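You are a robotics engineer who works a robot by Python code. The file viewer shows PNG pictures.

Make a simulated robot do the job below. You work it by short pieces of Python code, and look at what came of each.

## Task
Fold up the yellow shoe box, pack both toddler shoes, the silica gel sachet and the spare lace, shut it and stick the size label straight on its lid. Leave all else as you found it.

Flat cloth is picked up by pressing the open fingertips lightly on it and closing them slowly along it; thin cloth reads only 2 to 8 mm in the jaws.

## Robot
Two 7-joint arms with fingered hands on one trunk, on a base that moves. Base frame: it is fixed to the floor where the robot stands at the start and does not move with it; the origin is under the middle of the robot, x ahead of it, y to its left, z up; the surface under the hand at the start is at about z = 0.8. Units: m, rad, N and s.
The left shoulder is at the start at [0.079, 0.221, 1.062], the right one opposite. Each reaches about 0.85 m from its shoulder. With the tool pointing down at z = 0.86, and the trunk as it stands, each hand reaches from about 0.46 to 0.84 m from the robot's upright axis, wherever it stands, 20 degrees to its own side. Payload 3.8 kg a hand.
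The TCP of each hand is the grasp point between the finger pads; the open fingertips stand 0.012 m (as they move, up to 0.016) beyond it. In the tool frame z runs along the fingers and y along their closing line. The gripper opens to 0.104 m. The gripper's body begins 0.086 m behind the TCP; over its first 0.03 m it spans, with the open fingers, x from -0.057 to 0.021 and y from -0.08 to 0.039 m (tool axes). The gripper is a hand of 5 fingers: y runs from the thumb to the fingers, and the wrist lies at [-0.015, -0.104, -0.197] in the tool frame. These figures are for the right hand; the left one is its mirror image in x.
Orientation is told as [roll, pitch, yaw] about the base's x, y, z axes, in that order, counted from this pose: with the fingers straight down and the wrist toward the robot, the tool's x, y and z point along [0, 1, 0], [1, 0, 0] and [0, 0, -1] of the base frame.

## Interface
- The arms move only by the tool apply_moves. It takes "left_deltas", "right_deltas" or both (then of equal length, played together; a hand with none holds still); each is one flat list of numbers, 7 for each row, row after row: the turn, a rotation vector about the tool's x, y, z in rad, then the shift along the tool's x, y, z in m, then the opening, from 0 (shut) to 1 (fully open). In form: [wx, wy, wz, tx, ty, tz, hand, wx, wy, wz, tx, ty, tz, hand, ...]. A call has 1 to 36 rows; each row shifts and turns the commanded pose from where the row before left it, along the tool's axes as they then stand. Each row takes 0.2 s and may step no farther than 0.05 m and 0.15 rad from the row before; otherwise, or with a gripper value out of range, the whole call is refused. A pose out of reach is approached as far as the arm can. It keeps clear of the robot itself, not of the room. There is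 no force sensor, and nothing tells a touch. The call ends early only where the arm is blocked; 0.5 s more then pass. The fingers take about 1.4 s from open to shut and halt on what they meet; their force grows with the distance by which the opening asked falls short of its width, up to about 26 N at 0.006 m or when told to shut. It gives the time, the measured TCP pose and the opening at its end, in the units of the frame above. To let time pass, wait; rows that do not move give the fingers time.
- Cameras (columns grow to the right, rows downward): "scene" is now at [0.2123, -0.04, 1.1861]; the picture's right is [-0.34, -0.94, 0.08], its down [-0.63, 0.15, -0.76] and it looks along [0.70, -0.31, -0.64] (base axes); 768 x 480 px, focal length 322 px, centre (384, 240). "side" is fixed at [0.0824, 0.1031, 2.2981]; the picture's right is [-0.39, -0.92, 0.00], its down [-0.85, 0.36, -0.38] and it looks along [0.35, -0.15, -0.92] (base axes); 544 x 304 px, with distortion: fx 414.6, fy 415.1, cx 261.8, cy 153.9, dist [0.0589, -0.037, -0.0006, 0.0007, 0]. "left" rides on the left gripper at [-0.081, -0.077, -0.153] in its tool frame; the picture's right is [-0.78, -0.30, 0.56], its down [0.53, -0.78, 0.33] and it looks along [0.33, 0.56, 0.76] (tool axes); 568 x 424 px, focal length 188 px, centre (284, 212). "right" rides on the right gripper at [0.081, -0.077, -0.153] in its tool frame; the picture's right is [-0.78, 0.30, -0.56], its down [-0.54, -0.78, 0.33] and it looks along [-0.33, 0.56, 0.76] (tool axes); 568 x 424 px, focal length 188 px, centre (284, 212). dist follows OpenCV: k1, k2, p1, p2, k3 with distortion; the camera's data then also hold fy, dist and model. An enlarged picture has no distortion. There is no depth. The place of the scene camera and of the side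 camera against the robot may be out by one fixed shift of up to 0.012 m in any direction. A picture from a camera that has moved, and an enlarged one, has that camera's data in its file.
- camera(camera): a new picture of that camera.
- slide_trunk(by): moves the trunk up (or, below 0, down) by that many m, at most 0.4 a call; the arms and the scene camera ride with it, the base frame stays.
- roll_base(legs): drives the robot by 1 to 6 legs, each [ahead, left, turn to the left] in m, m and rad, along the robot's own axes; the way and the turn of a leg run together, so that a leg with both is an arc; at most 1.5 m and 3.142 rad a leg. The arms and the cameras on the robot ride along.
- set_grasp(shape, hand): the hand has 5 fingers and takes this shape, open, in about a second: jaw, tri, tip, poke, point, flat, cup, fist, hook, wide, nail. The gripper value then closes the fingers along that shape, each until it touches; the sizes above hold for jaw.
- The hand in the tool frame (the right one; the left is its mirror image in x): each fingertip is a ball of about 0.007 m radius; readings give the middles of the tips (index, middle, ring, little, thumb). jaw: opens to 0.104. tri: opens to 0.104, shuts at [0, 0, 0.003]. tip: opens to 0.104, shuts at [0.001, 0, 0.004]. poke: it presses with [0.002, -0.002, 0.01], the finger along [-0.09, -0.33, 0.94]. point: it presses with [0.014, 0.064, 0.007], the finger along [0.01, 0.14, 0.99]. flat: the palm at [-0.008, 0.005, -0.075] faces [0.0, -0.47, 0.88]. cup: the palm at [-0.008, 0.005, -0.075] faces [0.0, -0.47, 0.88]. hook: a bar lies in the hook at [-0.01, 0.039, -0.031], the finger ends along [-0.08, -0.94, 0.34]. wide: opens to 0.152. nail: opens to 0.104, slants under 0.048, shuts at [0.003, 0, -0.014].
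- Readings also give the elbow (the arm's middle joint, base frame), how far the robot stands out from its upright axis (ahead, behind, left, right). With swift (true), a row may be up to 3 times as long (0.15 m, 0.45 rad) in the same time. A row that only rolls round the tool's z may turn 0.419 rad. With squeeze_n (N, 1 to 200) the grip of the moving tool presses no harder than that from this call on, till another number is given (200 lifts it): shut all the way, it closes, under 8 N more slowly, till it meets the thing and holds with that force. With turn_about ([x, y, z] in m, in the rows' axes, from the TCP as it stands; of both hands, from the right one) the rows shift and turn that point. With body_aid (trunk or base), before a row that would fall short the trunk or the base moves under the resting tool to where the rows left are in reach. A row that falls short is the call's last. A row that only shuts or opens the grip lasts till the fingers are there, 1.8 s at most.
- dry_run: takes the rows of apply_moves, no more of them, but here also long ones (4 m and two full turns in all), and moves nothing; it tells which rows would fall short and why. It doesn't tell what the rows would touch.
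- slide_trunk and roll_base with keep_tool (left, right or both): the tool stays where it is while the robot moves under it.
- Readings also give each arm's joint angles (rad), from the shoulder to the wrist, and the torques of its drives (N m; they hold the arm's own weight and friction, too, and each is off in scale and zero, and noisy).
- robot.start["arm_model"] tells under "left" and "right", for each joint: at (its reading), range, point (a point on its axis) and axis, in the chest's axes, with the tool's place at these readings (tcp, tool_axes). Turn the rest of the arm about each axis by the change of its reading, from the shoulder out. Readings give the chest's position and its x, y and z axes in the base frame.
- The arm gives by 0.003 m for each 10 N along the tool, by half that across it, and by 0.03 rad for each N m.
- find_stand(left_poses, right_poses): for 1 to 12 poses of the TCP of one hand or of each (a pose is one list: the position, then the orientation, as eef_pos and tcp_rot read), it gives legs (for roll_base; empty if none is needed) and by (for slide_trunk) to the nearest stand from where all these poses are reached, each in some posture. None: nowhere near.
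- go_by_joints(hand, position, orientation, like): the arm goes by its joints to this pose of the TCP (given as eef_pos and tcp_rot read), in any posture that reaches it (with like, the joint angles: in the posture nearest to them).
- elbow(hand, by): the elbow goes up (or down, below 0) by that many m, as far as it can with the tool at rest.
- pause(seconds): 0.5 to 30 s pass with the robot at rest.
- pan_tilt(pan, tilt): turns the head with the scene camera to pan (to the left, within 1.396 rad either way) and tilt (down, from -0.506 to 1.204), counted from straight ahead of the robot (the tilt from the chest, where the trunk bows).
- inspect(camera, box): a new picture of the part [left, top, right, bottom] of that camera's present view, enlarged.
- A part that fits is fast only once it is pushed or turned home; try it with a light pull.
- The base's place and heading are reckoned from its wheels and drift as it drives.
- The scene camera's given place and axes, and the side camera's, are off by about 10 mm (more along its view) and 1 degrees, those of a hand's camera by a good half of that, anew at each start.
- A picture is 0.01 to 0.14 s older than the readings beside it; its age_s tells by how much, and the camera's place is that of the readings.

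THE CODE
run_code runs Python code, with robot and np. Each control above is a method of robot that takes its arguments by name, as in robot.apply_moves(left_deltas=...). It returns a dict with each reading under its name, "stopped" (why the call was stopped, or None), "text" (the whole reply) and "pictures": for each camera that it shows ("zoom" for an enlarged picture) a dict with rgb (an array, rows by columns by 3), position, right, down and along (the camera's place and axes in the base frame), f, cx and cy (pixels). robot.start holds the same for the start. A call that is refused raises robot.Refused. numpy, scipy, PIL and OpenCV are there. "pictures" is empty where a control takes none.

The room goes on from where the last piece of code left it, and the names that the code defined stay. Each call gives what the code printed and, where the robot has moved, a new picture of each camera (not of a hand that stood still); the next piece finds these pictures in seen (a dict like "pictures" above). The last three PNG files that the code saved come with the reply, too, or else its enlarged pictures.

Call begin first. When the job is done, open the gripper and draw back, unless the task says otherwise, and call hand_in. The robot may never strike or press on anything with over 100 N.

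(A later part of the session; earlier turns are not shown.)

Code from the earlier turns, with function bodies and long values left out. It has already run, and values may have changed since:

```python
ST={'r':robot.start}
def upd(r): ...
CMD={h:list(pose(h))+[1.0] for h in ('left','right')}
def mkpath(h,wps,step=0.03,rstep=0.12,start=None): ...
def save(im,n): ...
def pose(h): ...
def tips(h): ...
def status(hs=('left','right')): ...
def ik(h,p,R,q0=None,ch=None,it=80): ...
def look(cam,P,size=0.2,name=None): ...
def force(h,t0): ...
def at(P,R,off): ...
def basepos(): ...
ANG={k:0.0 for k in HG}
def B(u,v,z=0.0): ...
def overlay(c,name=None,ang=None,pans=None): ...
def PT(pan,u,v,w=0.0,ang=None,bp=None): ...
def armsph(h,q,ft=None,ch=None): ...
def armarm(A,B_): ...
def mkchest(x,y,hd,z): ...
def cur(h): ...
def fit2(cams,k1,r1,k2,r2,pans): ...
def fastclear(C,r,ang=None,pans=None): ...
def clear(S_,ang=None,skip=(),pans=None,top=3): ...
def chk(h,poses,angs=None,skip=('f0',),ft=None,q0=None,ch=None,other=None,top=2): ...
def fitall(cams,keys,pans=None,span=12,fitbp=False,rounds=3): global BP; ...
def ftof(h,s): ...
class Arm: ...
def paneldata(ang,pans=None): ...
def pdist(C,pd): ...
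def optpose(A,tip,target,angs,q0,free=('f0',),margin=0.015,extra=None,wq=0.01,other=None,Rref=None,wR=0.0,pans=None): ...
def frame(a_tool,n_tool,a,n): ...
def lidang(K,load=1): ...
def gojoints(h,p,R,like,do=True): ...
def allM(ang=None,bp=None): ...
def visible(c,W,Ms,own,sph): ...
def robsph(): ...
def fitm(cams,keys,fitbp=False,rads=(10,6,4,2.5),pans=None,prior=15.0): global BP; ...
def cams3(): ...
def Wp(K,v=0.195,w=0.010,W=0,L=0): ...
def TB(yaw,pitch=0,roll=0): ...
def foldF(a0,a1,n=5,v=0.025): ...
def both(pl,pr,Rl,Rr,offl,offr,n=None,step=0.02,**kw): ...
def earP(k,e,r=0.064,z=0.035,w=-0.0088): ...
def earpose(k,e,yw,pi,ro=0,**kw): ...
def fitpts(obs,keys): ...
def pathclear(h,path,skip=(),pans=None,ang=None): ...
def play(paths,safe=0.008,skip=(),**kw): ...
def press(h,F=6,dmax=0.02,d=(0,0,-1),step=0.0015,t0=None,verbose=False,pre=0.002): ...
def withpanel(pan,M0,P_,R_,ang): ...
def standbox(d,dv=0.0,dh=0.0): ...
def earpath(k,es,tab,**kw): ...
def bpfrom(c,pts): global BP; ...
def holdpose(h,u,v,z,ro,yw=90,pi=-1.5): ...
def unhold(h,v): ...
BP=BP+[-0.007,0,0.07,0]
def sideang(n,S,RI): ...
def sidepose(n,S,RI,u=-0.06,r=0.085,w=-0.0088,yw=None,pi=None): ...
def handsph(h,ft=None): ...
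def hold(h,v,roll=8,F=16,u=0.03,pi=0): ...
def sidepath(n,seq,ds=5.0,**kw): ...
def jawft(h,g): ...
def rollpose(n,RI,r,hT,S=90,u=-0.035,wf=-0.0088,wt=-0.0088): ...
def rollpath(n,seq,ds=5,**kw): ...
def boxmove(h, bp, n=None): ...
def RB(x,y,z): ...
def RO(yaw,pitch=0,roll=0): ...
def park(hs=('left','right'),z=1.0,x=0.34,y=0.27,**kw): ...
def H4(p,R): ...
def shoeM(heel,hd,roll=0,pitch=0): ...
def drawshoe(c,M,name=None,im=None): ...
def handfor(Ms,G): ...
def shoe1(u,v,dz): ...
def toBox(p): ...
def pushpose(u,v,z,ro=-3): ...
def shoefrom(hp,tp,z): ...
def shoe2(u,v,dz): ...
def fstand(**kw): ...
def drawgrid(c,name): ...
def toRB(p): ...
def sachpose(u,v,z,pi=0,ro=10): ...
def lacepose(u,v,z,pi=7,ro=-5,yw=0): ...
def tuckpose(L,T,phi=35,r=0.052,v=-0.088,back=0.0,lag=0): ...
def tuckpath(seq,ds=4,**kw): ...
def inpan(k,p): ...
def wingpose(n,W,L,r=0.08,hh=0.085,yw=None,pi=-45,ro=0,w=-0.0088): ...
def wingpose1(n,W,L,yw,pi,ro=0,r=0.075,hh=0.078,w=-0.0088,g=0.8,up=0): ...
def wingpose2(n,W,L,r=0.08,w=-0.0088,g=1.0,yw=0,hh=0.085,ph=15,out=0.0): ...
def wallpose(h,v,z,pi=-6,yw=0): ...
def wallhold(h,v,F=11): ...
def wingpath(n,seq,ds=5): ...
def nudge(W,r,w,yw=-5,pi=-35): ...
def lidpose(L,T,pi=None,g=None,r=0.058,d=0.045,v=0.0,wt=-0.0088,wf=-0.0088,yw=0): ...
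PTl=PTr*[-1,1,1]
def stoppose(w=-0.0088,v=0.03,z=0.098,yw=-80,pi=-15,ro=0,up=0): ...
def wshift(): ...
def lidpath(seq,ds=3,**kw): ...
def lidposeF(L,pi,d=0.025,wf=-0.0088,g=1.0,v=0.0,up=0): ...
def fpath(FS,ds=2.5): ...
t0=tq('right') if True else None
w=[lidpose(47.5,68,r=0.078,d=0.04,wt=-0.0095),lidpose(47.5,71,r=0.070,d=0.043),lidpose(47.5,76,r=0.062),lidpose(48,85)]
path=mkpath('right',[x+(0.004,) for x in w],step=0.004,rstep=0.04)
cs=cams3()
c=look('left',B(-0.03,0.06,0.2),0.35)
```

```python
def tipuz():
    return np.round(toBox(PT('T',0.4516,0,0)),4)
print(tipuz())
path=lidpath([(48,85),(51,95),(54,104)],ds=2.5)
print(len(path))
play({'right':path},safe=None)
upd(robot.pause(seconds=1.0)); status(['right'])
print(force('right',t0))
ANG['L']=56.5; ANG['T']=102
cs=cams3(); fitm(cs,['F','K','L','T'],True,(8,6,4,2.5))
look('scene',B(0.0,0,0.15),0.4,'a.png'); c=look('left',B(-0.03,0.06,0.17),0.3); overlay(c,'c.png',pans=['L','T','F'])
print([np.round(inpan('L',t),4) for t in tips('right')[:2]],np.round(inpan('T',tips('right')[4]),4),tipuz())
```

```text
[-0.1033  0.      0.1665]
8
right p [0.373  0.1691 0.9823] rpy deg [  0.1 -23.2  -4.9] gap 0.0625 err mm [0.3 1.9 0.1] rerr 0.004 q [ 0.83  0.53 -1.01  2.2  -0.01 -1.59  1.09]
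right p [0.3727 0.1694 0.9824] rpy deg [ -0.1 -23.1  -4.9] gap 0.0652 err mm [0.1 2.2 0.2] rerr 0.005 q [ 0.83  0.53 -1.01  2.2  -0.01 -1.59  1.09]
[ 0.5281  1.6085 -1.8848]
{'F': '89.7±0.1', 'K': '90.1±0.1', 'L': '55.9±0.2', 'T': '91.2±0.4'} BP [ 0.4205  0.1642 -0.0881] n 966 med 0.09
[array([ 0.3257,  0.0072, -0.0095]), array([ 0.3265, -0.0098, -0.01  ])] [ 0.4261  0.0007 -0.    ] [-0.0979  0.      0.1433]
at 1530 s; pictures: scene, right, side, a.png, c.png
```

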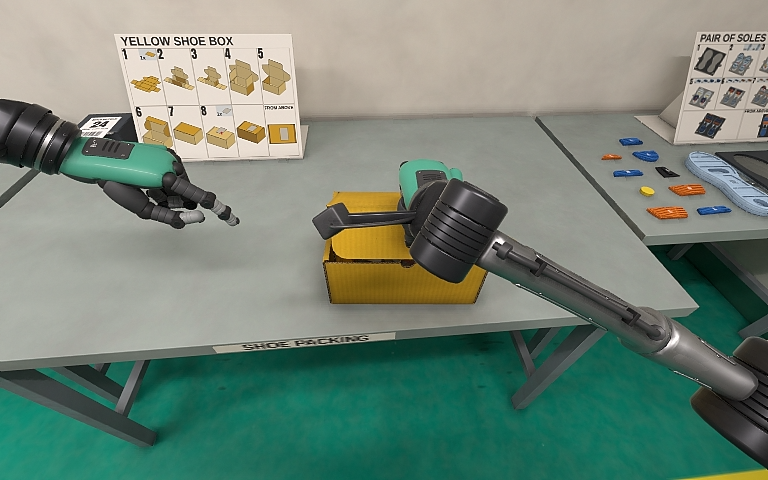

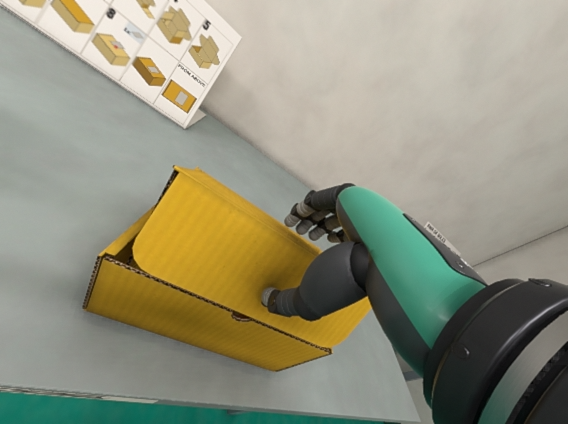

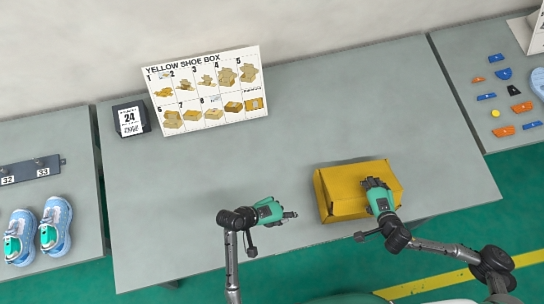

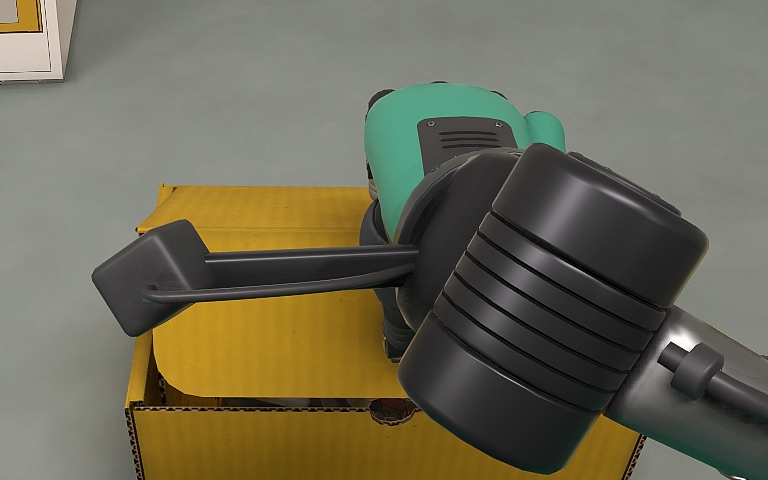

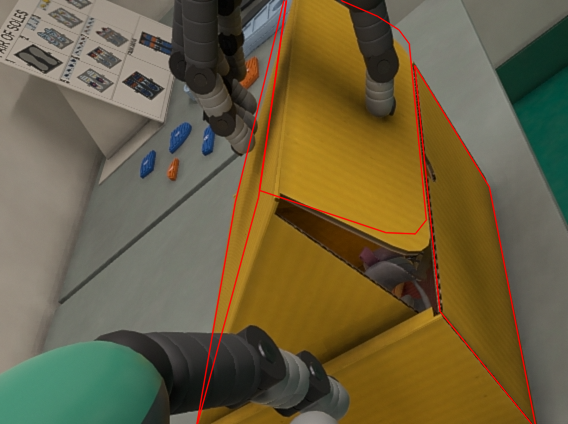

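```python
cz=[cs[0],cs[1],cs[2],c]
for L_,T_ in ((60,96),(62,92)):
    ANG['L']=L_; ANG['T']=T_
    fitm(cz,['F','K','L','T'],True,(6,4,2.5))
    print([np.round(inpan('L',t),4) for t in tips('right')[:2]],np.round(inpan('T',tips('right')[4]),4),tipuz())
overlay(c,'c.png',pans=['L','T','F']); 
c2=look('right',B(-0.08,0.02,0.13),0.3); overlay(c2,'b.png',pans=['L','T','F'])
```

```text
{'F': '89.7±0.1', 'K': '89.4±0.1', 'L': '59.3±0.1', 'T': '92.6±0.2'} BP [ 0.4203  0.1641 -0.0893] n 1264 med 0.42
[array([ 0.3262,  0.0072, -0.0144]), array([ 0.327 , -0.0098, -0.015 ])] [ 0.4189  0.0006 -0.0045] [-0.0957 -0.      0.1339]
{'F': '89.8±0.1', 'K': '89.4±0.1', 'L': '59.6±0.1', 'T': '92.4±0.2'} BP [ 0.4203  0.1641 -0.0906] n 1234 med 0.48
[array([ 0.3263,  0.0072, -0.015 ]), array([ 0.327 , -0.0098, -0.0156])] [ 0.4181  0.0005 -0.0046] [-0.096  -0.      0.1332]
at 1530 s; pictures: c.png, b.png
```

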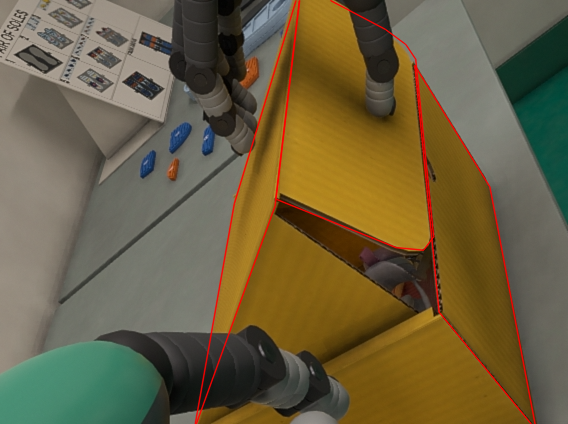

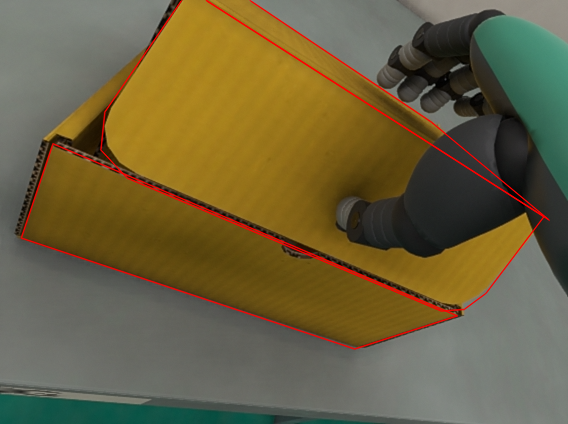

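```python
th=tips('right')[4]
a0={'L':59.5,'T':94}; 
p_a=PT('T',0.371+0.048,0,-0.0088,a0)
print(np.round(toBox(th),4),np.round(toBox(p_a),4))
for L_,T_ in ((59,100),(58.5,107),(62,107),(66,105),(70,102)):
    a={'L':L_,'T':T_}; p,R,g=lidpose(L_,T_,r=0.048,wf=-0.011)
    print(L_,T_,np.round(toBox(PT('T',0.371+0.048,0,-0.0088,a)),4),np.round(toBox(PT('T',0.4516,0,0,a)),4),np.round(p,4),round(g,3),np.round(np.degrees(np.arcsin(-R[0,2])),1))
print(CMD['right'][0],CMD['right'][2], jawft('right',CMD['right'][2]), ftof('right') if True else '')
```

```text
[-0.084   0.0005  0.1648] [-0.087   0.      0.1654]
59 100 [-0.0824 -0.      0.164 ] [-0.0862 -0.      0.1305] [0.3729 0.1678 0.9794] 0.577 -20.4
58.5 107 [-0.0767 -0.      0.1626] [-0.0767  0.      0.1289] [0.3759 0.1676 0.9791] 0.542 -23.6
62 107 [-0.0792 -0.      0.1525] [-0.0772  0.      0.1188] [0.3723 0.1679 0.9709] 0.542 -27.0
66 105 [-0.0829  0.      0.1413] [-0.0797  0.      0.1077] [0.368  0.1683 0.9616] 0.552 -30.0
70 102 [-0.0867  0.      0.1301] [-0.0829 -0.      0.0966] [0.364  0.1686 0.9521] 0.567 -32.4
Traceback (most recent call last):
  File "code247", line 8, in <module>
    print(CMD['right'][0],CMD['right'][2], jawft('right',CMD['right'][2]), ftof('right') if True else '')
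                                                                           ~~~~^^^^^^^^^
TypeError: ftof() missing 1 required positional argument: 's'
at 1530 s; pictures: none, as the robot has not moved
```

```python
g0=CMD['right'][2]; print(g0)
p,R,_=CMD['right']
thT=(tips('right')[4]-pose('right')[0])@pose('right')[1]; print(thT)
def thpose(u,z,pi): 
    R=TB(0,pi); return at(B(u,0.0005,z),R,thT),R,g0
q=thpose(-0.0745,0.163,-23)
print(q[0]-p)
play({'right':mkpath('right',[q],step=0.003,rstep=0.03)},safe=None)
upd(robot.pause(seconds=0.5))
print(force('right',t0))
ANG['L']=59; ANG['T']=106
cs=cams3(); c=look('left',B(-0.05,0.08,0.15),0.25); c2=look('right',B(-0.08,0.02,0.13),0.3); c1=look('scene',B(-0.05,0.03,0.13),0.35)
fitm(cs+[c,c2,c1],['F','K','L','T'],True,(6,4,2.5))
overlay(c,'c.png',pans=['L','T','F']);overlay(c2,'b.png',pans=['L','T','F']);save(c1['rgb'],'a.png')
print([np.round(inpan('L',t),4) for t in tips('right')[:2]],np.round(inpan('T',tips('right')[4]),4),tipuz())
```

```text
0.6053665499826983
[-0.0002 -0.0405  0.0028]
[ 0.0096  0.0011 -0.0011]
right p [0.3827 0.169  0.9814] rpy deg [ -0.1 -23.   -5.4] gap 0.0617 err mm [0.5 0.7 0.3] rerr 0.005 q [ 0.85  0.52 -1.02  2.16 -0.   -1.58  1.1 ]
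[ 0.1817  0.56   -2.0088]
{'F': '90.0±0.2', 'K': '87.5±0.2', 'L': '61.0±0.3', 'T': '94.6±0.3'} BP [ 0.4274  0.1637 -0.0951] n 1217 med 0.47
[array([ 0.3264,  0.007 , -0.0123]), array([ 0.3272, -0.01  , -0.0129])] [ 0.4195  0.0005 -0.0053] [-0.0894 -0.      0.1331]
at 1532 s; pictures: scene, right, side, c.png, b.png, a.png
```

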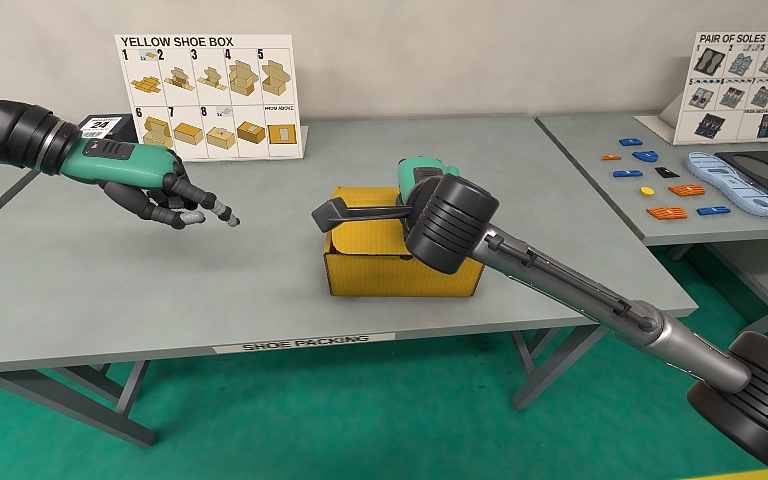

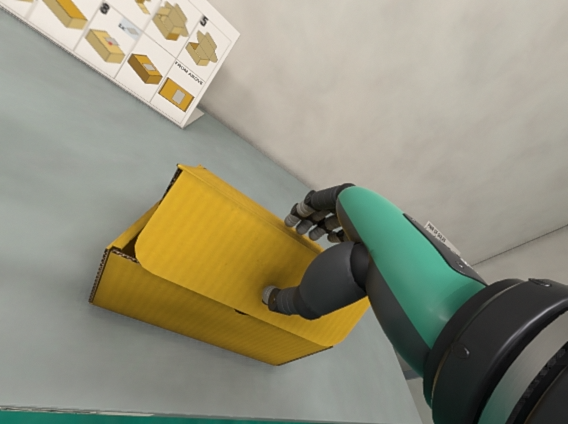

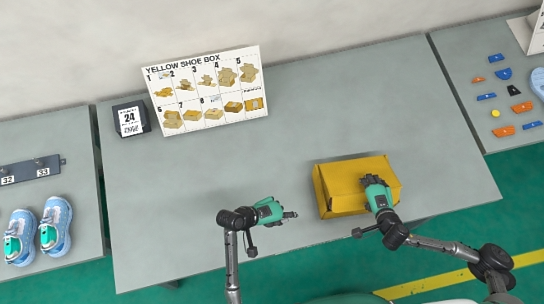

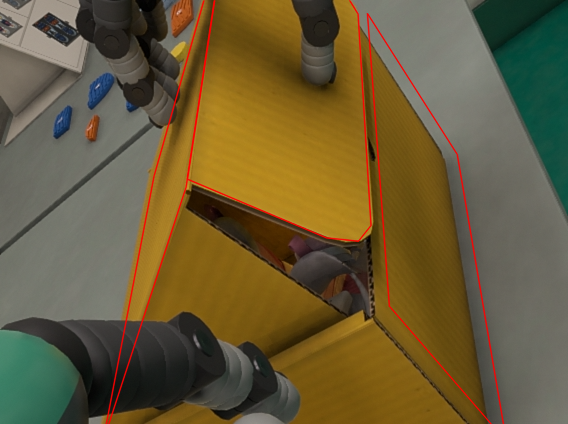

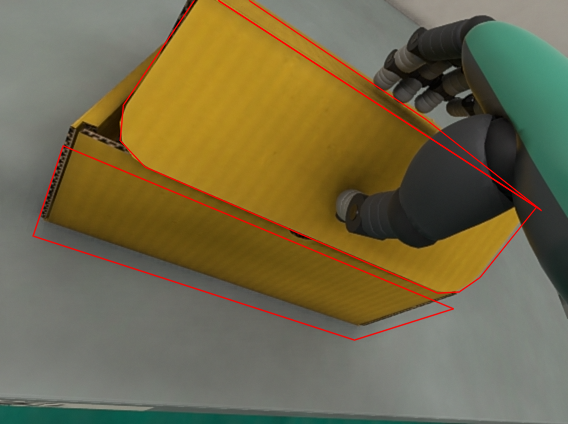

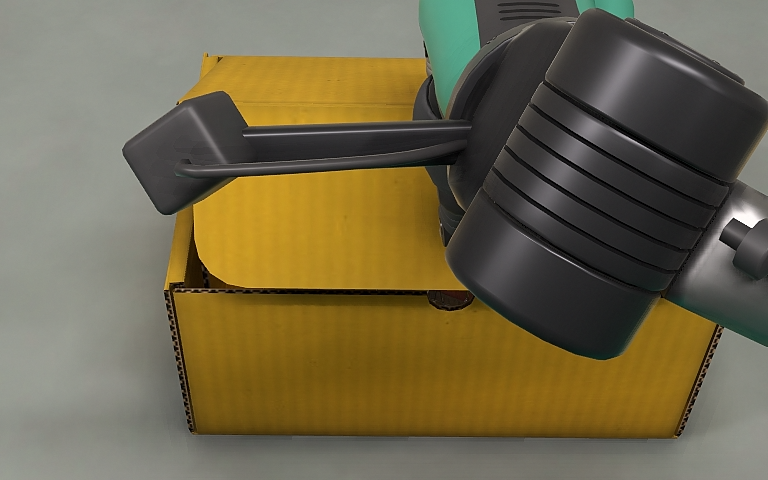

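```python
BP[:3]=[0.4205,0.1642,-0.089]; ANG.update(K=90.5,F=89.8,L=57,T=88)
q=thpose(-0.090,0.170,-17)
play({'right':mkpath('right',[q],step=0.003,rstep=0.03)},safe=None)
upd(robot.pause(seconds=0.5))
print(force('right',t0))
def see(L_,T_,keys=('F','K','L','T'),rads=(8,6,4,2.5)):
    global cs,c,c1,c2
    ANG['L']=L_; ANG['T']=T_
    cs=cams3(); c=look('left',B(-0.05,0.08,0.15),0.3); c2=look('right',B(-0.08,0.02,0.12),0.35); c1=look('scene',B(-0.03,0.0,0.13),0.4)
    fitm(cs,list(keys),True,rads); fitm(cs+[c,c2,c1],list(keys),True,(5,3))
    overlay(c,'c.png',pans=['L','T','F']);overlay(c2,'b.png',pans=['L','T','F']);overlay(c1,'a.png',pans=['L','T','F'])
    print([np.round(inpan('L',t),4) for t in tips('right')[:2]],np.round(inpan('T',tips('right')[4]),4),'tip',tipuz())
see(57,88)
```

```text
right p [0.3694 0.1688 0.9837] rpy deg [  0.  -17.   -5.4] gap 0.0643 err mm [ 0.7 -0.7 -0.5] rerr 0.005 q [ 0.86  0.49 -0.97  2.17  0.11 -1.66  1.06]
[ 2.0006  0.7981 -2.0592]
{'F': '85.3±0.3', 'K': '90.0±0.2', 'L': '60.6±0.3', 'T': '72.7±0.5'} BP [ 0.4363  0.1633 -0.0879] n 876 med 0.06
{'F': '85.6±0.1', 'K': '89.7±0.1', 'L': '60.9±0.1', 'T': '71.5±0.3'} BP [ 0.4364  0.1634 -0.0884] n 1606 med 0.46
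[array([ 0.3391,  0.0057, -0.0085]), array([ 0.34  , -0.0117, -0.0093])] [ 0.4224 -0.0007 -0.0072] tip [-0.1202  0.      0.1456]
at 1534 s; pictures: scene, right, side, c.png, b.png, a.png
```

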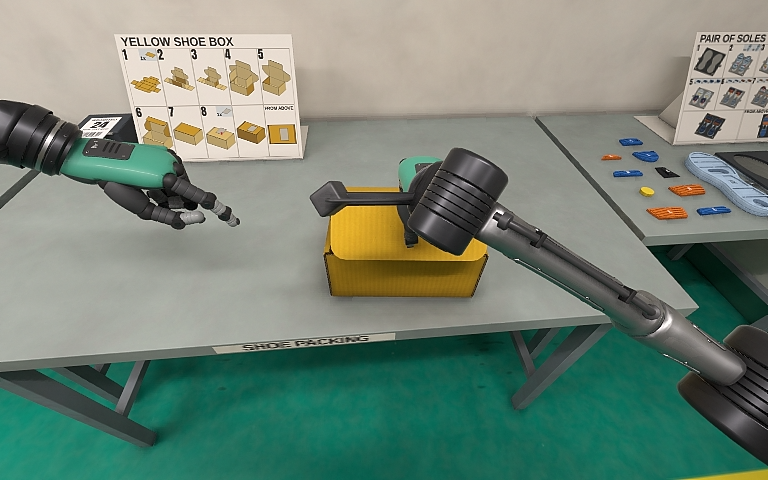

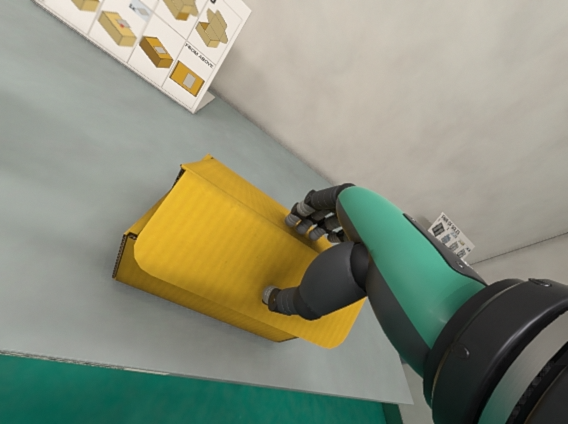

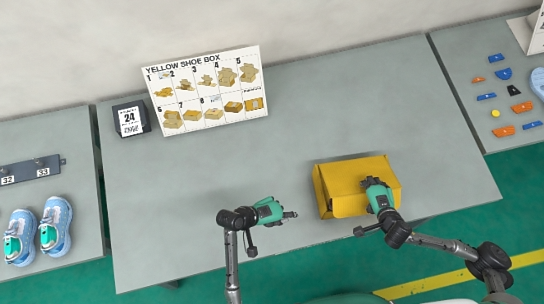

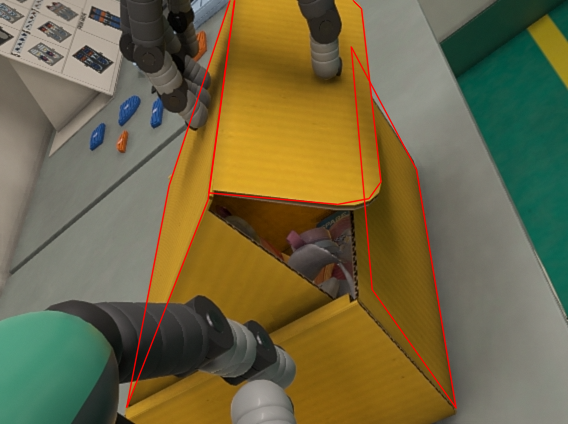

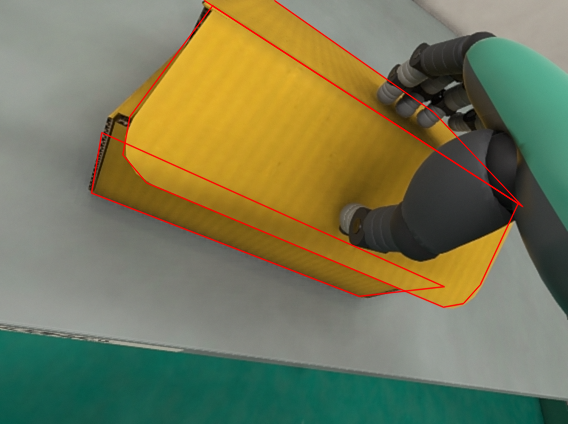

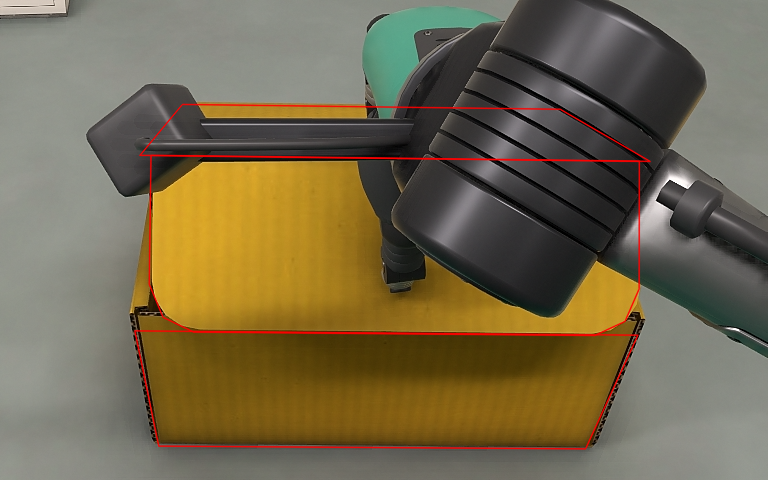

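```python
ANG['F']=90; fitm(cs+[c,c2,c1],['F','K','L','T'],True,(4,2.5))
kw=dict(r=0.066,d=0.036,wt=-0.006,wf=-0.007)
seq=[(56,64),(56,75),(56,90),(56.5,104),(58,108),(62,107),(66,105)]
ps=[lidpose(*x,**kw) for x in seq]
for x,(p,R,g) in zip(seq,ps): print(x,np.round(p,4),round(g,3),np.round(np.degrees(np.arcsin(-R[0,2])),1),np.round(toBox(PT('T',0.4516,0,0,dict(L=x[0],T=x[1]))),4),np.round(toBox(PT('T',0.371+0.066,0,-0.006,dict(L=x[0],T=x[1]))),4))
for x,(p,R,g) in zip(seq,ps): chk('right',[(p,R)],[dict(L=x[0],T=x[1])],skip=('f0','f1','th'),ft=jawft('right',g),top=3)
print(CMD['right'])
```

```text
{'F': '90.2±0.1', 'K': '89.6±0.1', 'L': '61.1±0.1', 'T': '71.2±0.3'} BP [ 0.4363  0.1628 -0.0903] n 1572 med 0.26
(56, 64) [0.371  0.1682 0.9926] 0.768 -7.0 [-0.1225 -0.      0.1726] [-0.1127  0.      0.185 ]
(56, 75) [0.3739 0.1679 0.9872] 0.729 -14.4 [-0.1136  0.      0.1599] [-0.1064 -0.      0.174 ]
(56, 90) [0.3794 0.1673 0.981 ] 0.666 -24.9 [-0.0979  0.      0.1459] [-0.0946 -0.      0.1613]
(56.5, 104) [0.3853 0.1667 0.9756] 0.596 -35.6 [-0.0807 -0.      0.1354] [-0.0813 -0.      0.1511]
(58, 108) [0.3857 0.1667 0.9711] 0.574 -40.1 [-0.0757 -0.      0.1294] [-0.0779 -0.      0.145 ]
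(62, 107) [0.3817 0.1671 0.9615] 0.58 -43.3 [-0.0776 -0.      0.1182] [-0.0806  0.      0.1337]
(66, 105) [0.3778 0.1674 0.9518] 0.59 -45.8 [-0.0801  0.      0.1071] [-0.0836 -0.      0.1225]
0 e0 [ 0.92  0.42 -0.88  2.08  0.32 -1.77  0.98] [('f2/L', 0), ('f3/L', 10), ('f3/T', 23)] 
0 e0 [ 0.88  0.47 -0.94  2.14  0.18 -1.68  1.03] [('f2/L', 0), ('f3/L', 9), ('f3/T', 21)] 
0 e0 [ 0.83  0.53 -1.03  2.19 -0.05 -1.56  1.11] [('f2/L', 0), ('f3/L', 7), ('f3/T', 18)] 
0 e0 [ 0.78  0.58 -1.12  2.2  -0.31 -1.45  1.22] [('f2/L', 0), ('f3/L', 5), ('f3/T', 14)] 
0 e0 [ 0.75  0.6  -1.16  2.19 -0.44 -1.4   1.28] [('f2/L', -1), ('f3/L', 5), ('f3/T', 13)] 
0 e0 [ 0.72  0.61 -1.2   2.17 -0.55 -1.38  1.33] [('f2/L', 0), ('f3/L', 5), ('f3/T', 13)] 
0 e0 [ 0.69  0.62 -1.23  2.16 -0.65 -1.36  1.39] [('f2/L', 0), ('f3/L', 5), ('f3/T', 14)] 
[array([0.3687, 0.1695, 0.9842]), array([[ 0.0889,  0.9525,  0.2912],
       [ 0.996 , -0.085 , -0.026 ],
       [ 0.    ,  0.2924, -0.9563]]), 0.6053665499826983]
at 1534 s; pictures: none, as the robot has not moved
```

```python
w=[lidpose(58,64,r=0.058,d=0.034,wt=-0.012,wf=-0.008),lidpose(56,62,r=0.066,d=0.036,wt=-0.012,wf=-0.008)]
print([(np.round(x[0],4),round(x[2],3)) for x in w])
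path=mkpath('right',w,step=0.003,rstep=0.04); print(len(path),[round(x[2],3) for x in path])
play({'right':path},safe=None)
upd(robot.pause(seconds=1.0)); status(['right'])
print(force('right',t0))
see(57,63)
```

```text
[(array([0.3699, 0.1682, 0.993 ]), 0.713), (array([0.3695, 0.1683, 0.9966]), 0.803)]
8 [0.623, 0.641, 0.659, 0.677, 0.695, 0.713, 0.758, 0.803]
right p [0.3695 0.1695 0.9954] rpy deg [ 0.2 -3.  -5.4] gap 0.0823 err mm [-0.1  1.2 -1.2] rerr 0.005 q [ 0.94  0.39 -0.85  2.03  0.38 -1.82  0.96]
right p [0.3694 0.1693 0.9951] rpy deg [ 0.2 -3.  -5.4] gap 0.0828 err mm [-0.1  1.  -1.5] rerr 0.005 q [ 0.94  0.39 -0.85  2.04  0.37 -1.82  0.96]
[ 0.9197  0.2234 -0.7571]
{'F': '92.2±0.2', 'K': '89.4±0.2', 'L': '57.6±0.2', 'T': '72.0±0.4'} BP [ 0.4364  0.1627 -0.0894] n 1068 med 0.04
{'F': '91.4±0.1', 'K': '89.2±0.1', 'L': '58.0±0.1', 'T': '71.1±0.2'} BP [ 0.4366  0.1626 -0.0902] n 1923 med 0.48
[array([ 0.3338,  0.0062, -0.0075]), array([ 0.3333, -0.0097, -0.0076])] [ 0.4313  0.0001 -0.0243] tip [-0.1175  0.      0.1585]
at 1537 s; pictures: scene, right, side, c.png, b.png, a.png
```

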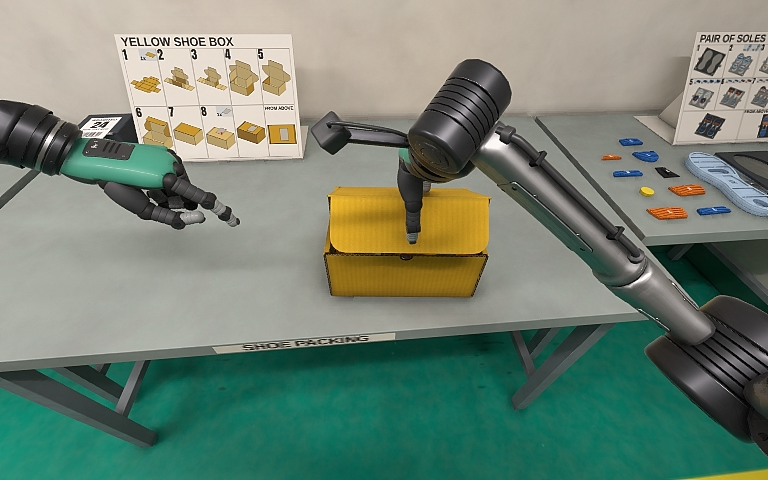

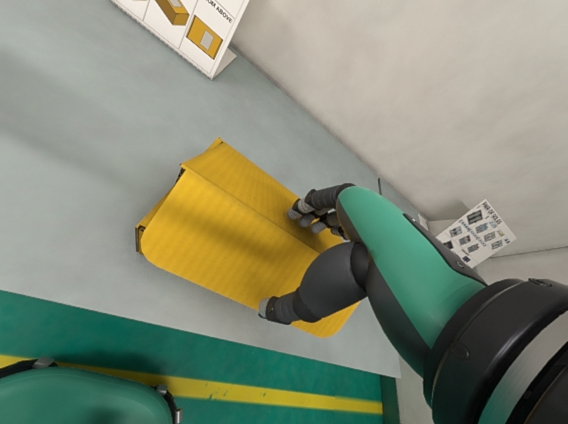

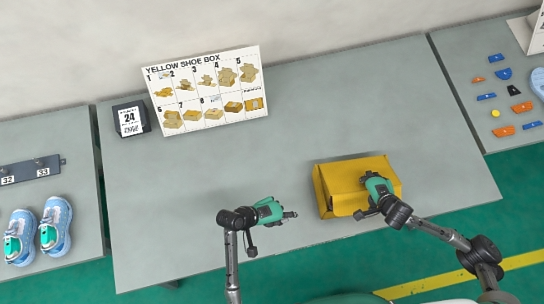

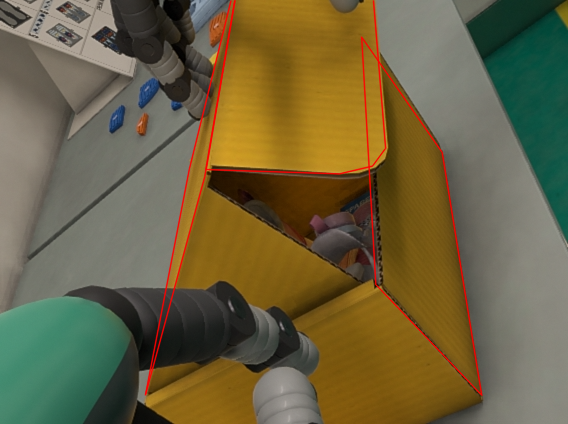

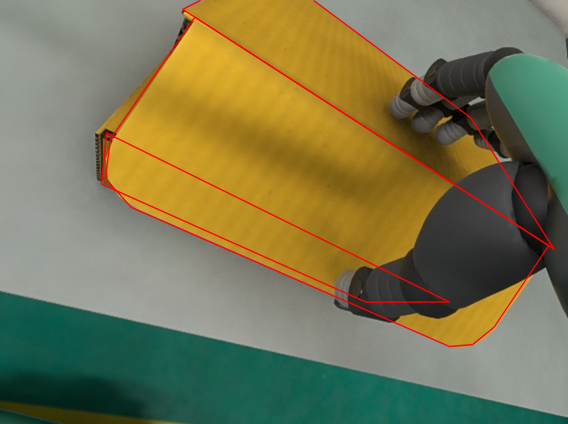

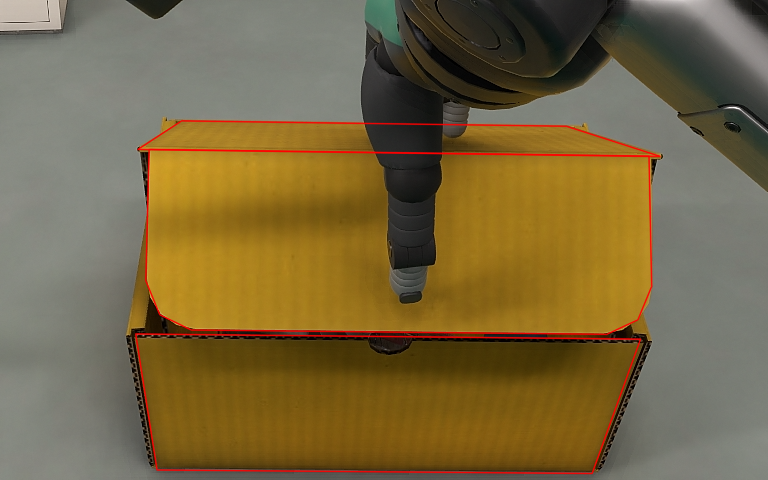

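```python
ANG['F']=90.3
kw=dict(r=0.068,d=0.037,wt=-0.006,wf=-0.007)
w=[lidpose(56,70,r=0.068,d=0.037,wt=-0.010,wf=-0.0075)]
play({'right':mkpath('right',w,step=0.006,rstep=0.06)},safe=None); upd(robot.pause(seconds=0.8)); status(['right'])
print(np.round(inpan('T',tips('right')[4]),4))
path=[lidpose(56,T_,**kw) for T_ in (73,82,90)]
print([round(x[2],3) for x in path])
rows=[]
for x in path: rows+= [x]
play({'right':mkpath('right',path,step=0.02,rstep=0.14)},safe=None); upd(robot.pause(seconds=0.8)); status(['right'])
print(force('right',t0))
see(57.5,88)
```

```text
right p [0.3737 0.1672 0.9916] rpy deg [ 0.1 -9.2 -5.4] gap 0.0819 err mm [ 1.1 -0.6  0.2] rerr 0.007 q [ 0.92  0.44 -0.9   2.09  0.28 -1.74  1.  ]
right p [0.3738 0.1671 0.9913] rpy deg [ 0.2 -9.1 -5.4] gap 0.082 err mm [ 1.2 -0.7 -0.1] rerr 0.006 q [ 0.92  0.44 -0.9   2.09  0.28 -1.74  1.  ]
[ 0.4325 -0.0017 -0.0139]
[0.761, 0.724, 0.687]
right p [0.3812 0.1662 0.9787] rpy deg [  0.1 -24.9  -5.4] gap 0.0687 err mm [ 0.4 -0.8 -2.1] rerr 0.005 q [ 0.83  0.53 -1.03  2.18 -0.05 -1.56  1.11]
right p [0.3815 0.1662 0.9784] rpy deg [  0.1 -24.8  -5.4] gap 0.0656 err mm [ 0.7 -0.8 -2.4] rerr 0.004 q [ 0.83  0.53 -1.03  2.18 -0.04 -1.56  1.11]
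[ 2.3798  1.0533 -2.8313]
{'F': '90.9±0.1', 'K': '89.4±0.2', 'L': '57.8±0.3', 'T': '90.7±0.4'} BP [ 0.4366  0.1622 -0.0951] n 890 med 0.05
{'F': '90.7±0.1', 'K': '89.3±0.1', 'L': '58.0±0.1', 'T': '90.4±0.2'} BP [ 0.4367  0.1622 -0.0954] n 1664 med 0.46
[array([ 0.3304,  0.0049, -0.0069]), array([ 0.3309, -0.0117, -0.0077])] [ 0.4304 -0.0008 -0.0051] tip [-0.0977  0.      0.1398]
at 1541 s; pictures: scene, right, side, c.png, b.png, a.png
```

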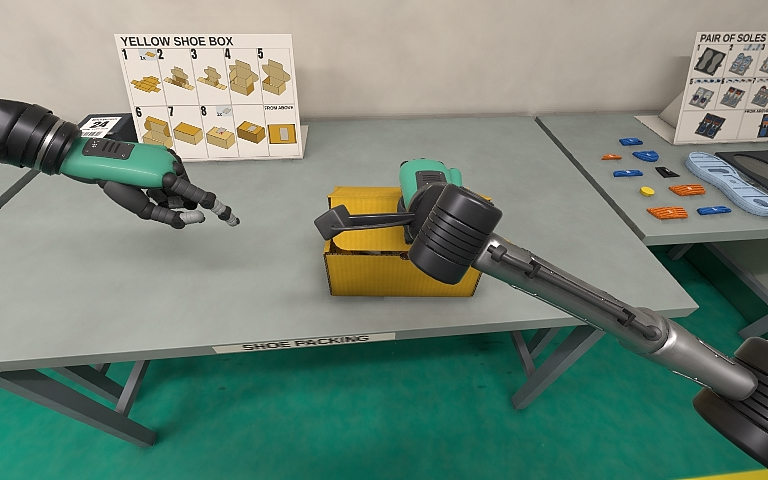

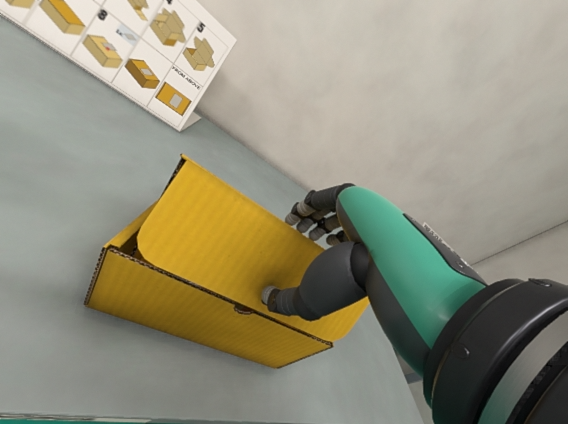

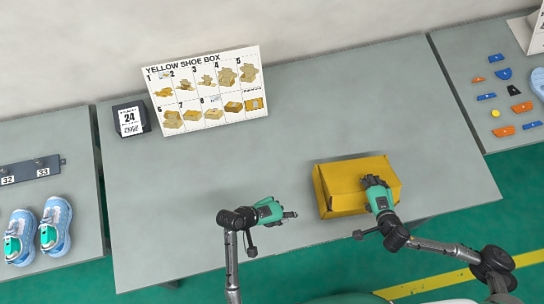

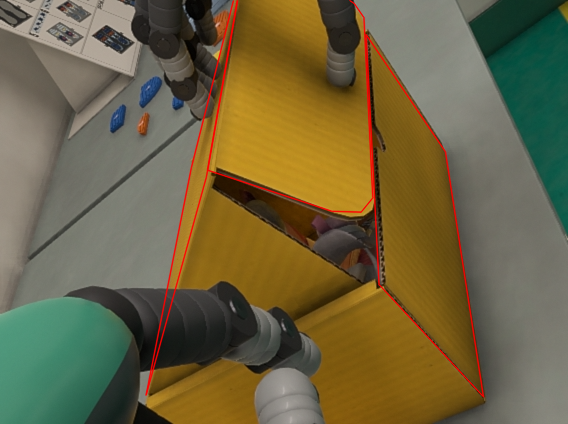

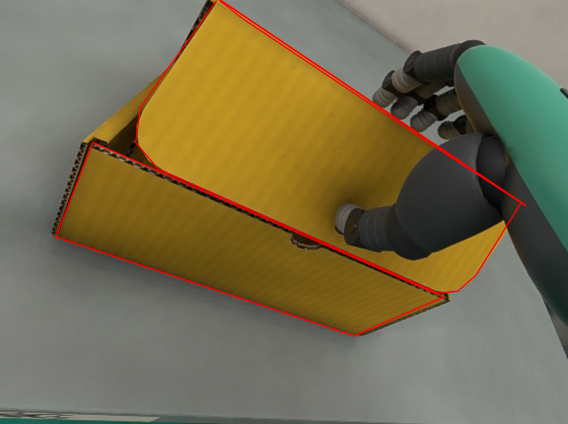

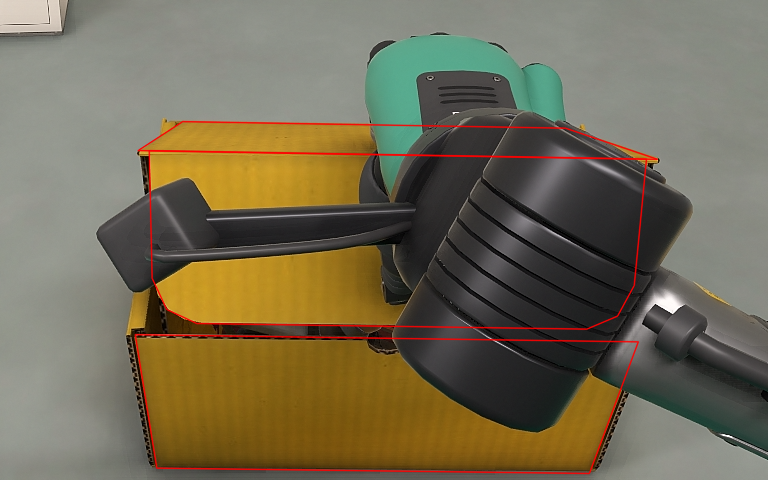

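```python
kw=dict(r=0.0595,d=0.040,wt=-0.0055,wf=-0.007)
def relpath(ref,tg):
    p0,R_0,g0_=lidpose(*ref,**kw); pc,Rc,gc=CMD['right']; out=[]
    for x in tg:
        p,R,g=lidpose(*x,**kw); D=R@R_0.T
        out.append((p+D@(pc-p0),D@Rc,gc+(g-g0_)))
    return out
ANG['K']=89.6
path=relpath((57.8,90.5),[(57.5,98.5),(57.3,106.5)])
for p,R,g in path: print(np.round(p,4),round(g,3),np.round(np.degrees(np.arcsin(-R[0,2])),1))
play({'right':mkpath('right',path,step=0.02,rstep=0.14)},safe=None); upd(robot.pause(seconds=0.8)); status(['right'])
print(force('right',t0))
see(57.8,105)
```

```text
[0.3841 0.1666 0.9792] 0.646 -29.5
[0.3875 0.1664 0.9777] 0.602 -34.7
right p [0.3878 0.1681 0.9762] rpy deg [  0.1 -34.8  -5.6] gap 0.0624 err mm [ 0.3  1.8 -1.5] rerr 0.006 q [ 0.78  0.57 -1.1   2.19 -0.28 -1.45  1.2 ]
right p [0.3877 0.1682 0.9759] rpy deg [  0.1 -34.8  -5.6] gap 0.0636 err mm [ 0.2  1.8 -1.8] rerr 0.006 q [ 0.78  0.57 -1.1   2.19 -0.28 -1.45  1.2 ]
[ 2.7846  1.9348 -3.3726]
{'F': '89.0±0.1', 'K': '89.7±0.2', 'L': '60.1±0.3', 'T': '93.1±0.5'} BP [ 0.4469  0.1625 -0.0978] n 906 med 0.12
{'F': '89.0±0.1', 'K': '89.4±0.1', 'L': '60.6±0.1', 'T': '92.5±0.2'} BP [ 0.4469  0.1624 -0.0994] n 1757 med 0.47
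[array([ 0.34  ,  0.0058, -0.0113]), array([ 0.3388, -0.0104, -0.0113])] [ 0.4306 -0.0007 -0.0055] tip [-0.0963 -0.      0.1298]
at 1542 s; pictures: scene, right, side, c.png, b.png, a.png
```

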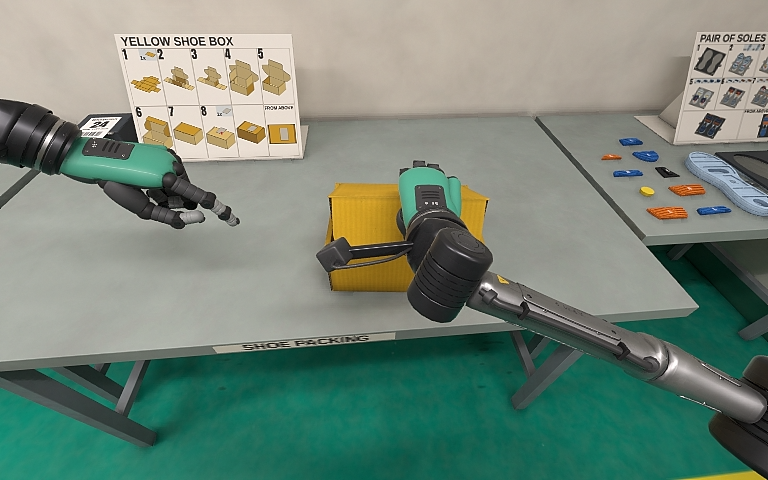

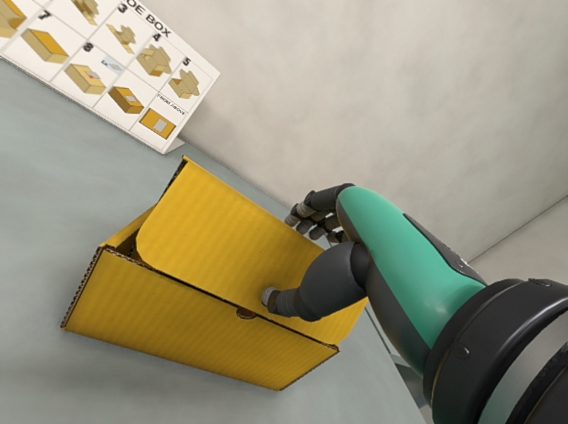

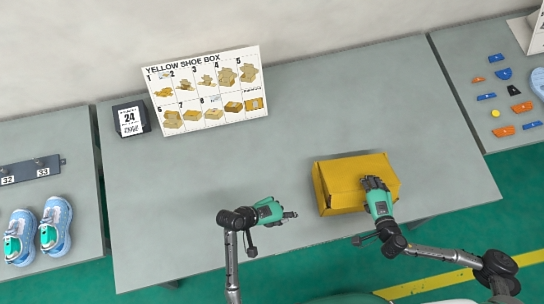

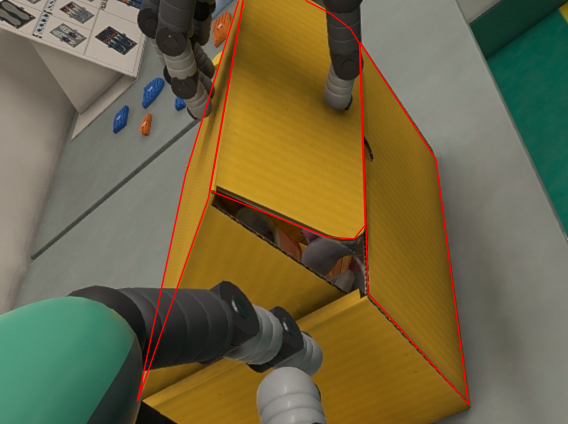

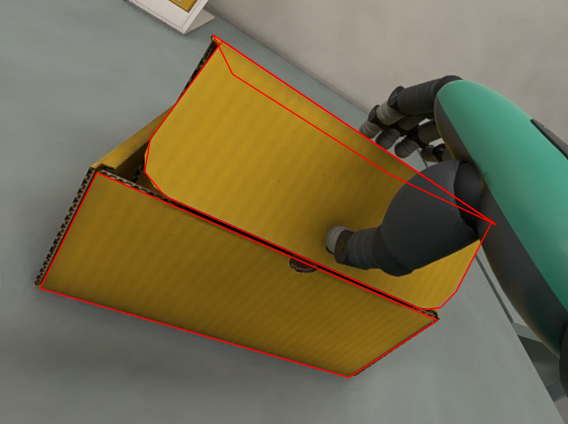

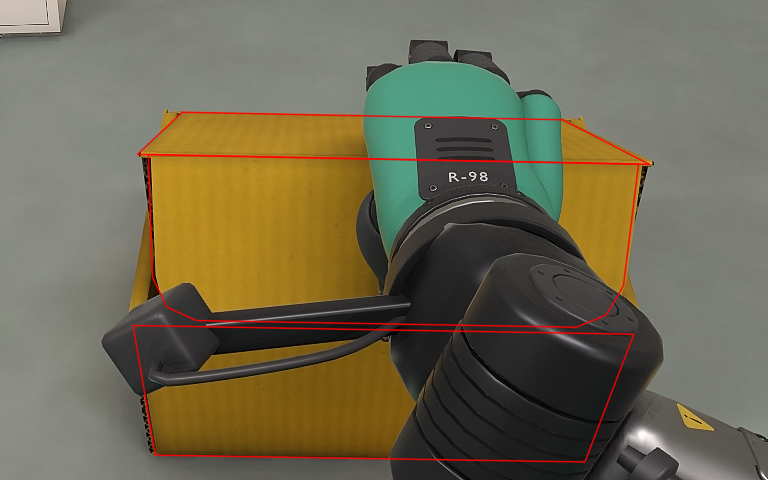

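```python
print(PTl, (np.array(tips('right'))-pose('right')[0])@pose('right')[1])
ANG['F']=89.7
for yw,pi,ro in [(-80,-15,0),(-70,-15,0),(-60,-15,0),(-70,-25,0),(-60,-25,0),(-80,-15,15),(-80,-15,-15),(-70,-25,-15),(-70,-25,15)]:
    print(yw,pi,ro,end=' '); chk('left',[stoppose(yw=yw,pi=pi,ro=ro)],skip=('f0',),other=cur('right'),top=3)
```

```text
[-0.0138  0.062   0.001 ] [[ 0.0058  0.0378  0.0034]
 [-0.0104  0.0382  0.0044]
 [-0.027   0.0386  0.0014]
 [-0.043   0.0408 -0.0119]
 [-0.0005 -0.041   0.0029]]
-80 -15 0 0 e14 [ 1.4  -0.01 -0.44  0.08  1.36 -1.28 -1.6 ] [('th/L', -10), ('th0/L', -9), ('th0/Wl', -8)] ('elbow/cam', 71)
-70 -15 0 0 e0 [ 1.07  0.13 -0.41  0.74  1.23 -1.22 -1.17] [('th0/L', -11), ('th/L', -11), ('th0/Wl', -8)] ('elbow/cam', 101)
-60 -15 0 0 e0 [ 0.9   0.19 -0.41  1.06  1.1  -1.13 -0.88] [('th0/L', -16), ('th0/Wl', -12), ('th/L', -10)] ('palm/f0', 106)
-70 -25 0 0 e0 [ 1.01  0.12 -0.31  0.7   1.35 -1.18 -1.35] [('th0/Wl', -15), ('th0/Rl', -11), ('th0/Il', -11)] ('elbow/cam', 105)
-60 -25 0 0 e0 [ 0.81  0.17 -0.31  1.06  1.22 -1.05 -1.06] [('th0/Wl', -16), ('th0/Il', -11), ('th0/Rl', -11)] ('palm/f0', 112)
-80 -15 15 0 e0 [ 0.99  0.16 -0.41  0.89  1.21 -1.16 -1.36] [('th0/L', -11), ('th/L', -10), ('th0/Wl', -9)] ('palm/f0', 106)
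-80 -15 -15 0 e60 [ 1.4  -0.01 -0.47  0.06  1.37 -1.45 -1.46] [('th0/Wl', -16), ('th0/L', -11), ('th/Wl', -10)] ('elbow/cam', 72)
-70 -25 -15 0 e30 [ 1.33  0.02 -0.33  0.06  1.47 -1.34 -1.52] [('th0/Wl', -15), ('f1/L', -10), ('th0/Il', -10)] ('elbow/cam', 76)
-70 -25 15 0 e0 [ 0.77  0.17 -0.31  1.13  1.19 -0.99 -1.26] [('th0/Wl', -15), ('th0/Rl', -11), ('th0/Il', -11)] ('palm/f0', 102)
at 1542 s; pictures: none, as the robot has not moved
```

```python
res=[]
q0=np.array(ST['r']['left_joint angles']); oth=cur('right')
bx,by,bh=basepos(); print(bx,by,bh)
for dx in (0,0.05):
  ch=None if dx==0 else mkchest(bx+dx,by,np.degrees(bh),1.19)
  for yw in (-90,-80,-70):
    for pi in (-10,0,10):
      for ro in (0,15,30):
        for v in (0.03,0.05):
          p,R=stoppose(v=v,z=0.1,yw=yw,pi=pi,ro=ro)
          q,e=ik('left',p,R,q0,ch)
          if e>0.001: continue
          S_=armsph('left',q,None,ch); cl=clear(S_,None,('f0',),top=1)
          S0=[s for s in S_ if s[2]=='f0']
          res.append((cl[0][1],dx,yw,pi,ro,v,cl[0][0],round(q[3],2),armarm(S_,oth),clear(S0,None,(),top=1)))
res.sort(key=lambda x:-x[0])
for r_ in res[:25]: print(r_)
```

```text
-0.1162584510561333 0.25273020893018927 -0.08893905031253302
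(7, 0.05, -90, 10, 0, 0.03, 'th/L', np.float64(0.47), ('elbow/cam', 68), [('f0/K', -1)])
(7, 0.05, -90, 10, 0, 0.05, 'th/L', np.float64(0.53), ('elbow/cam', 79), [('f0/K', -1)])
(5, 0.05, -80, 10, 0, 0.03, 'th/L', np.float64(0.8), ('elbow/cam', 88), [('f0/K', 0)])
(5, 0.05, -80, 10, 0, 0.05, 'th/L', np.float64(0.83), ('elbow/cam', 100), [('f0/K', 0)])
(3, 0, -70, 10, 0, 0.03, 'th/L', np.float64(0.36), ('elbow/cam', 58), [('f0/K', 0)])
(3, 0, -70, 10, 0, 0.05, 'th/L', np.float64(0.45), ('elbow/cam', 69), [('f0/K', 0)])
(3, 0.05, -90, 0, 0, 0.03, 'th/L', np.float64(0.51), ('elbow/cam', 78), [('f0/K', -1)])
(3, 0.05, -90, 0, 0, 0.05, 'th/L', np.float64(0.54), ('elbow/cam', 89), [('f0/K', -1)])
(3, 0.05, -70, 10, 0, 0.03, 'th/L', np.float64(1.01), ('cam/f0', 86), [('f0/K', 0)])
(3, 0.05, -70, 10, 0, 0.05, 'th/L', np.float64(1.03), ('cam/f0', 104), [('f0/K', 0)])
(2, 0, -90, 10, 15, 0.03, 'th/L', np.float64(0.51), ('elbow/cam', 63), [('f0/L', -4)])
(2, 0, -90, 10, 15, 0.05, 'th/L', np.float64(0.56), ('elbow/cam', 75), [('f0/L', -4)])
(2, 0.05, -90, 10, 15, 0.03, 'th/L', np.float64(1.06), ('palm/f0', 94), [('f0/L', -4)])
(2, 0.05, -90, 10, 15, 0.05, 'th/L', np.float64(1.08), ('palm/f0', 104), [('f0/L', -4)])
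(0, 0, -80, 10, 15, 0.03, 'th/L', np.float64(0.8), ('elbow/cam', 81), [('f0/L', -4)])
(0, 0, -80, 10, 15, 0.05, 'th/L', np.float64(0.83), ('elbow/cam', 93), [('f0/L', -4)])
(0, 0.05, -80, 0, 0, 0.03, 'th/L', np.float64(0.88), ('elbow/cam', 104), [('f0/K', -1)])
(0, 0.05, -80, 0, 0, 0.05, 'th/L', np.float64(0.9), ('elbow/cam', 115), [('f0/K', 0)])
(0, 0.05, -80, 10, 15, 0.03, 'th/L', np.float64(1.2), ('cam/f0', 88), [('f0/L', -4)])
(0, 0.05, -80, 10, 15, 0.05, 'th/L', np.float64(1.22), ('palm/f0', 98), [('f0/L', -4)])
(-2, 0, -70, 10, 15, 0.05, 'th/L', np.float64(1.01), ('cam/f0', 84), [('f0/L', -4)])
(-2, 0.05, -90, -10, 0, 0.03, 'th/L', np.float64(0.44), ('elbow/cam', 83), [('f0/K', -1)])
(-2, 0.05, -90, -10, 0, 0.05, 'th/L', np.float64(0.46), ('elbow/cam', 93), [('f0/K', -1)])
(-2, 0.05, -70, 0, 0, 0.03, 'th/L', np.float64(1.12), ('cam/f0', 103), [('f0/K', 0)])
(-2, 0.05, -70, 10, 15, 0.03, 'th/L', np.float64(1.32), ('cam/f0', 64), [('f0/L', -3)])
at 1542 s; pictures: none, as the robot has not moved
```

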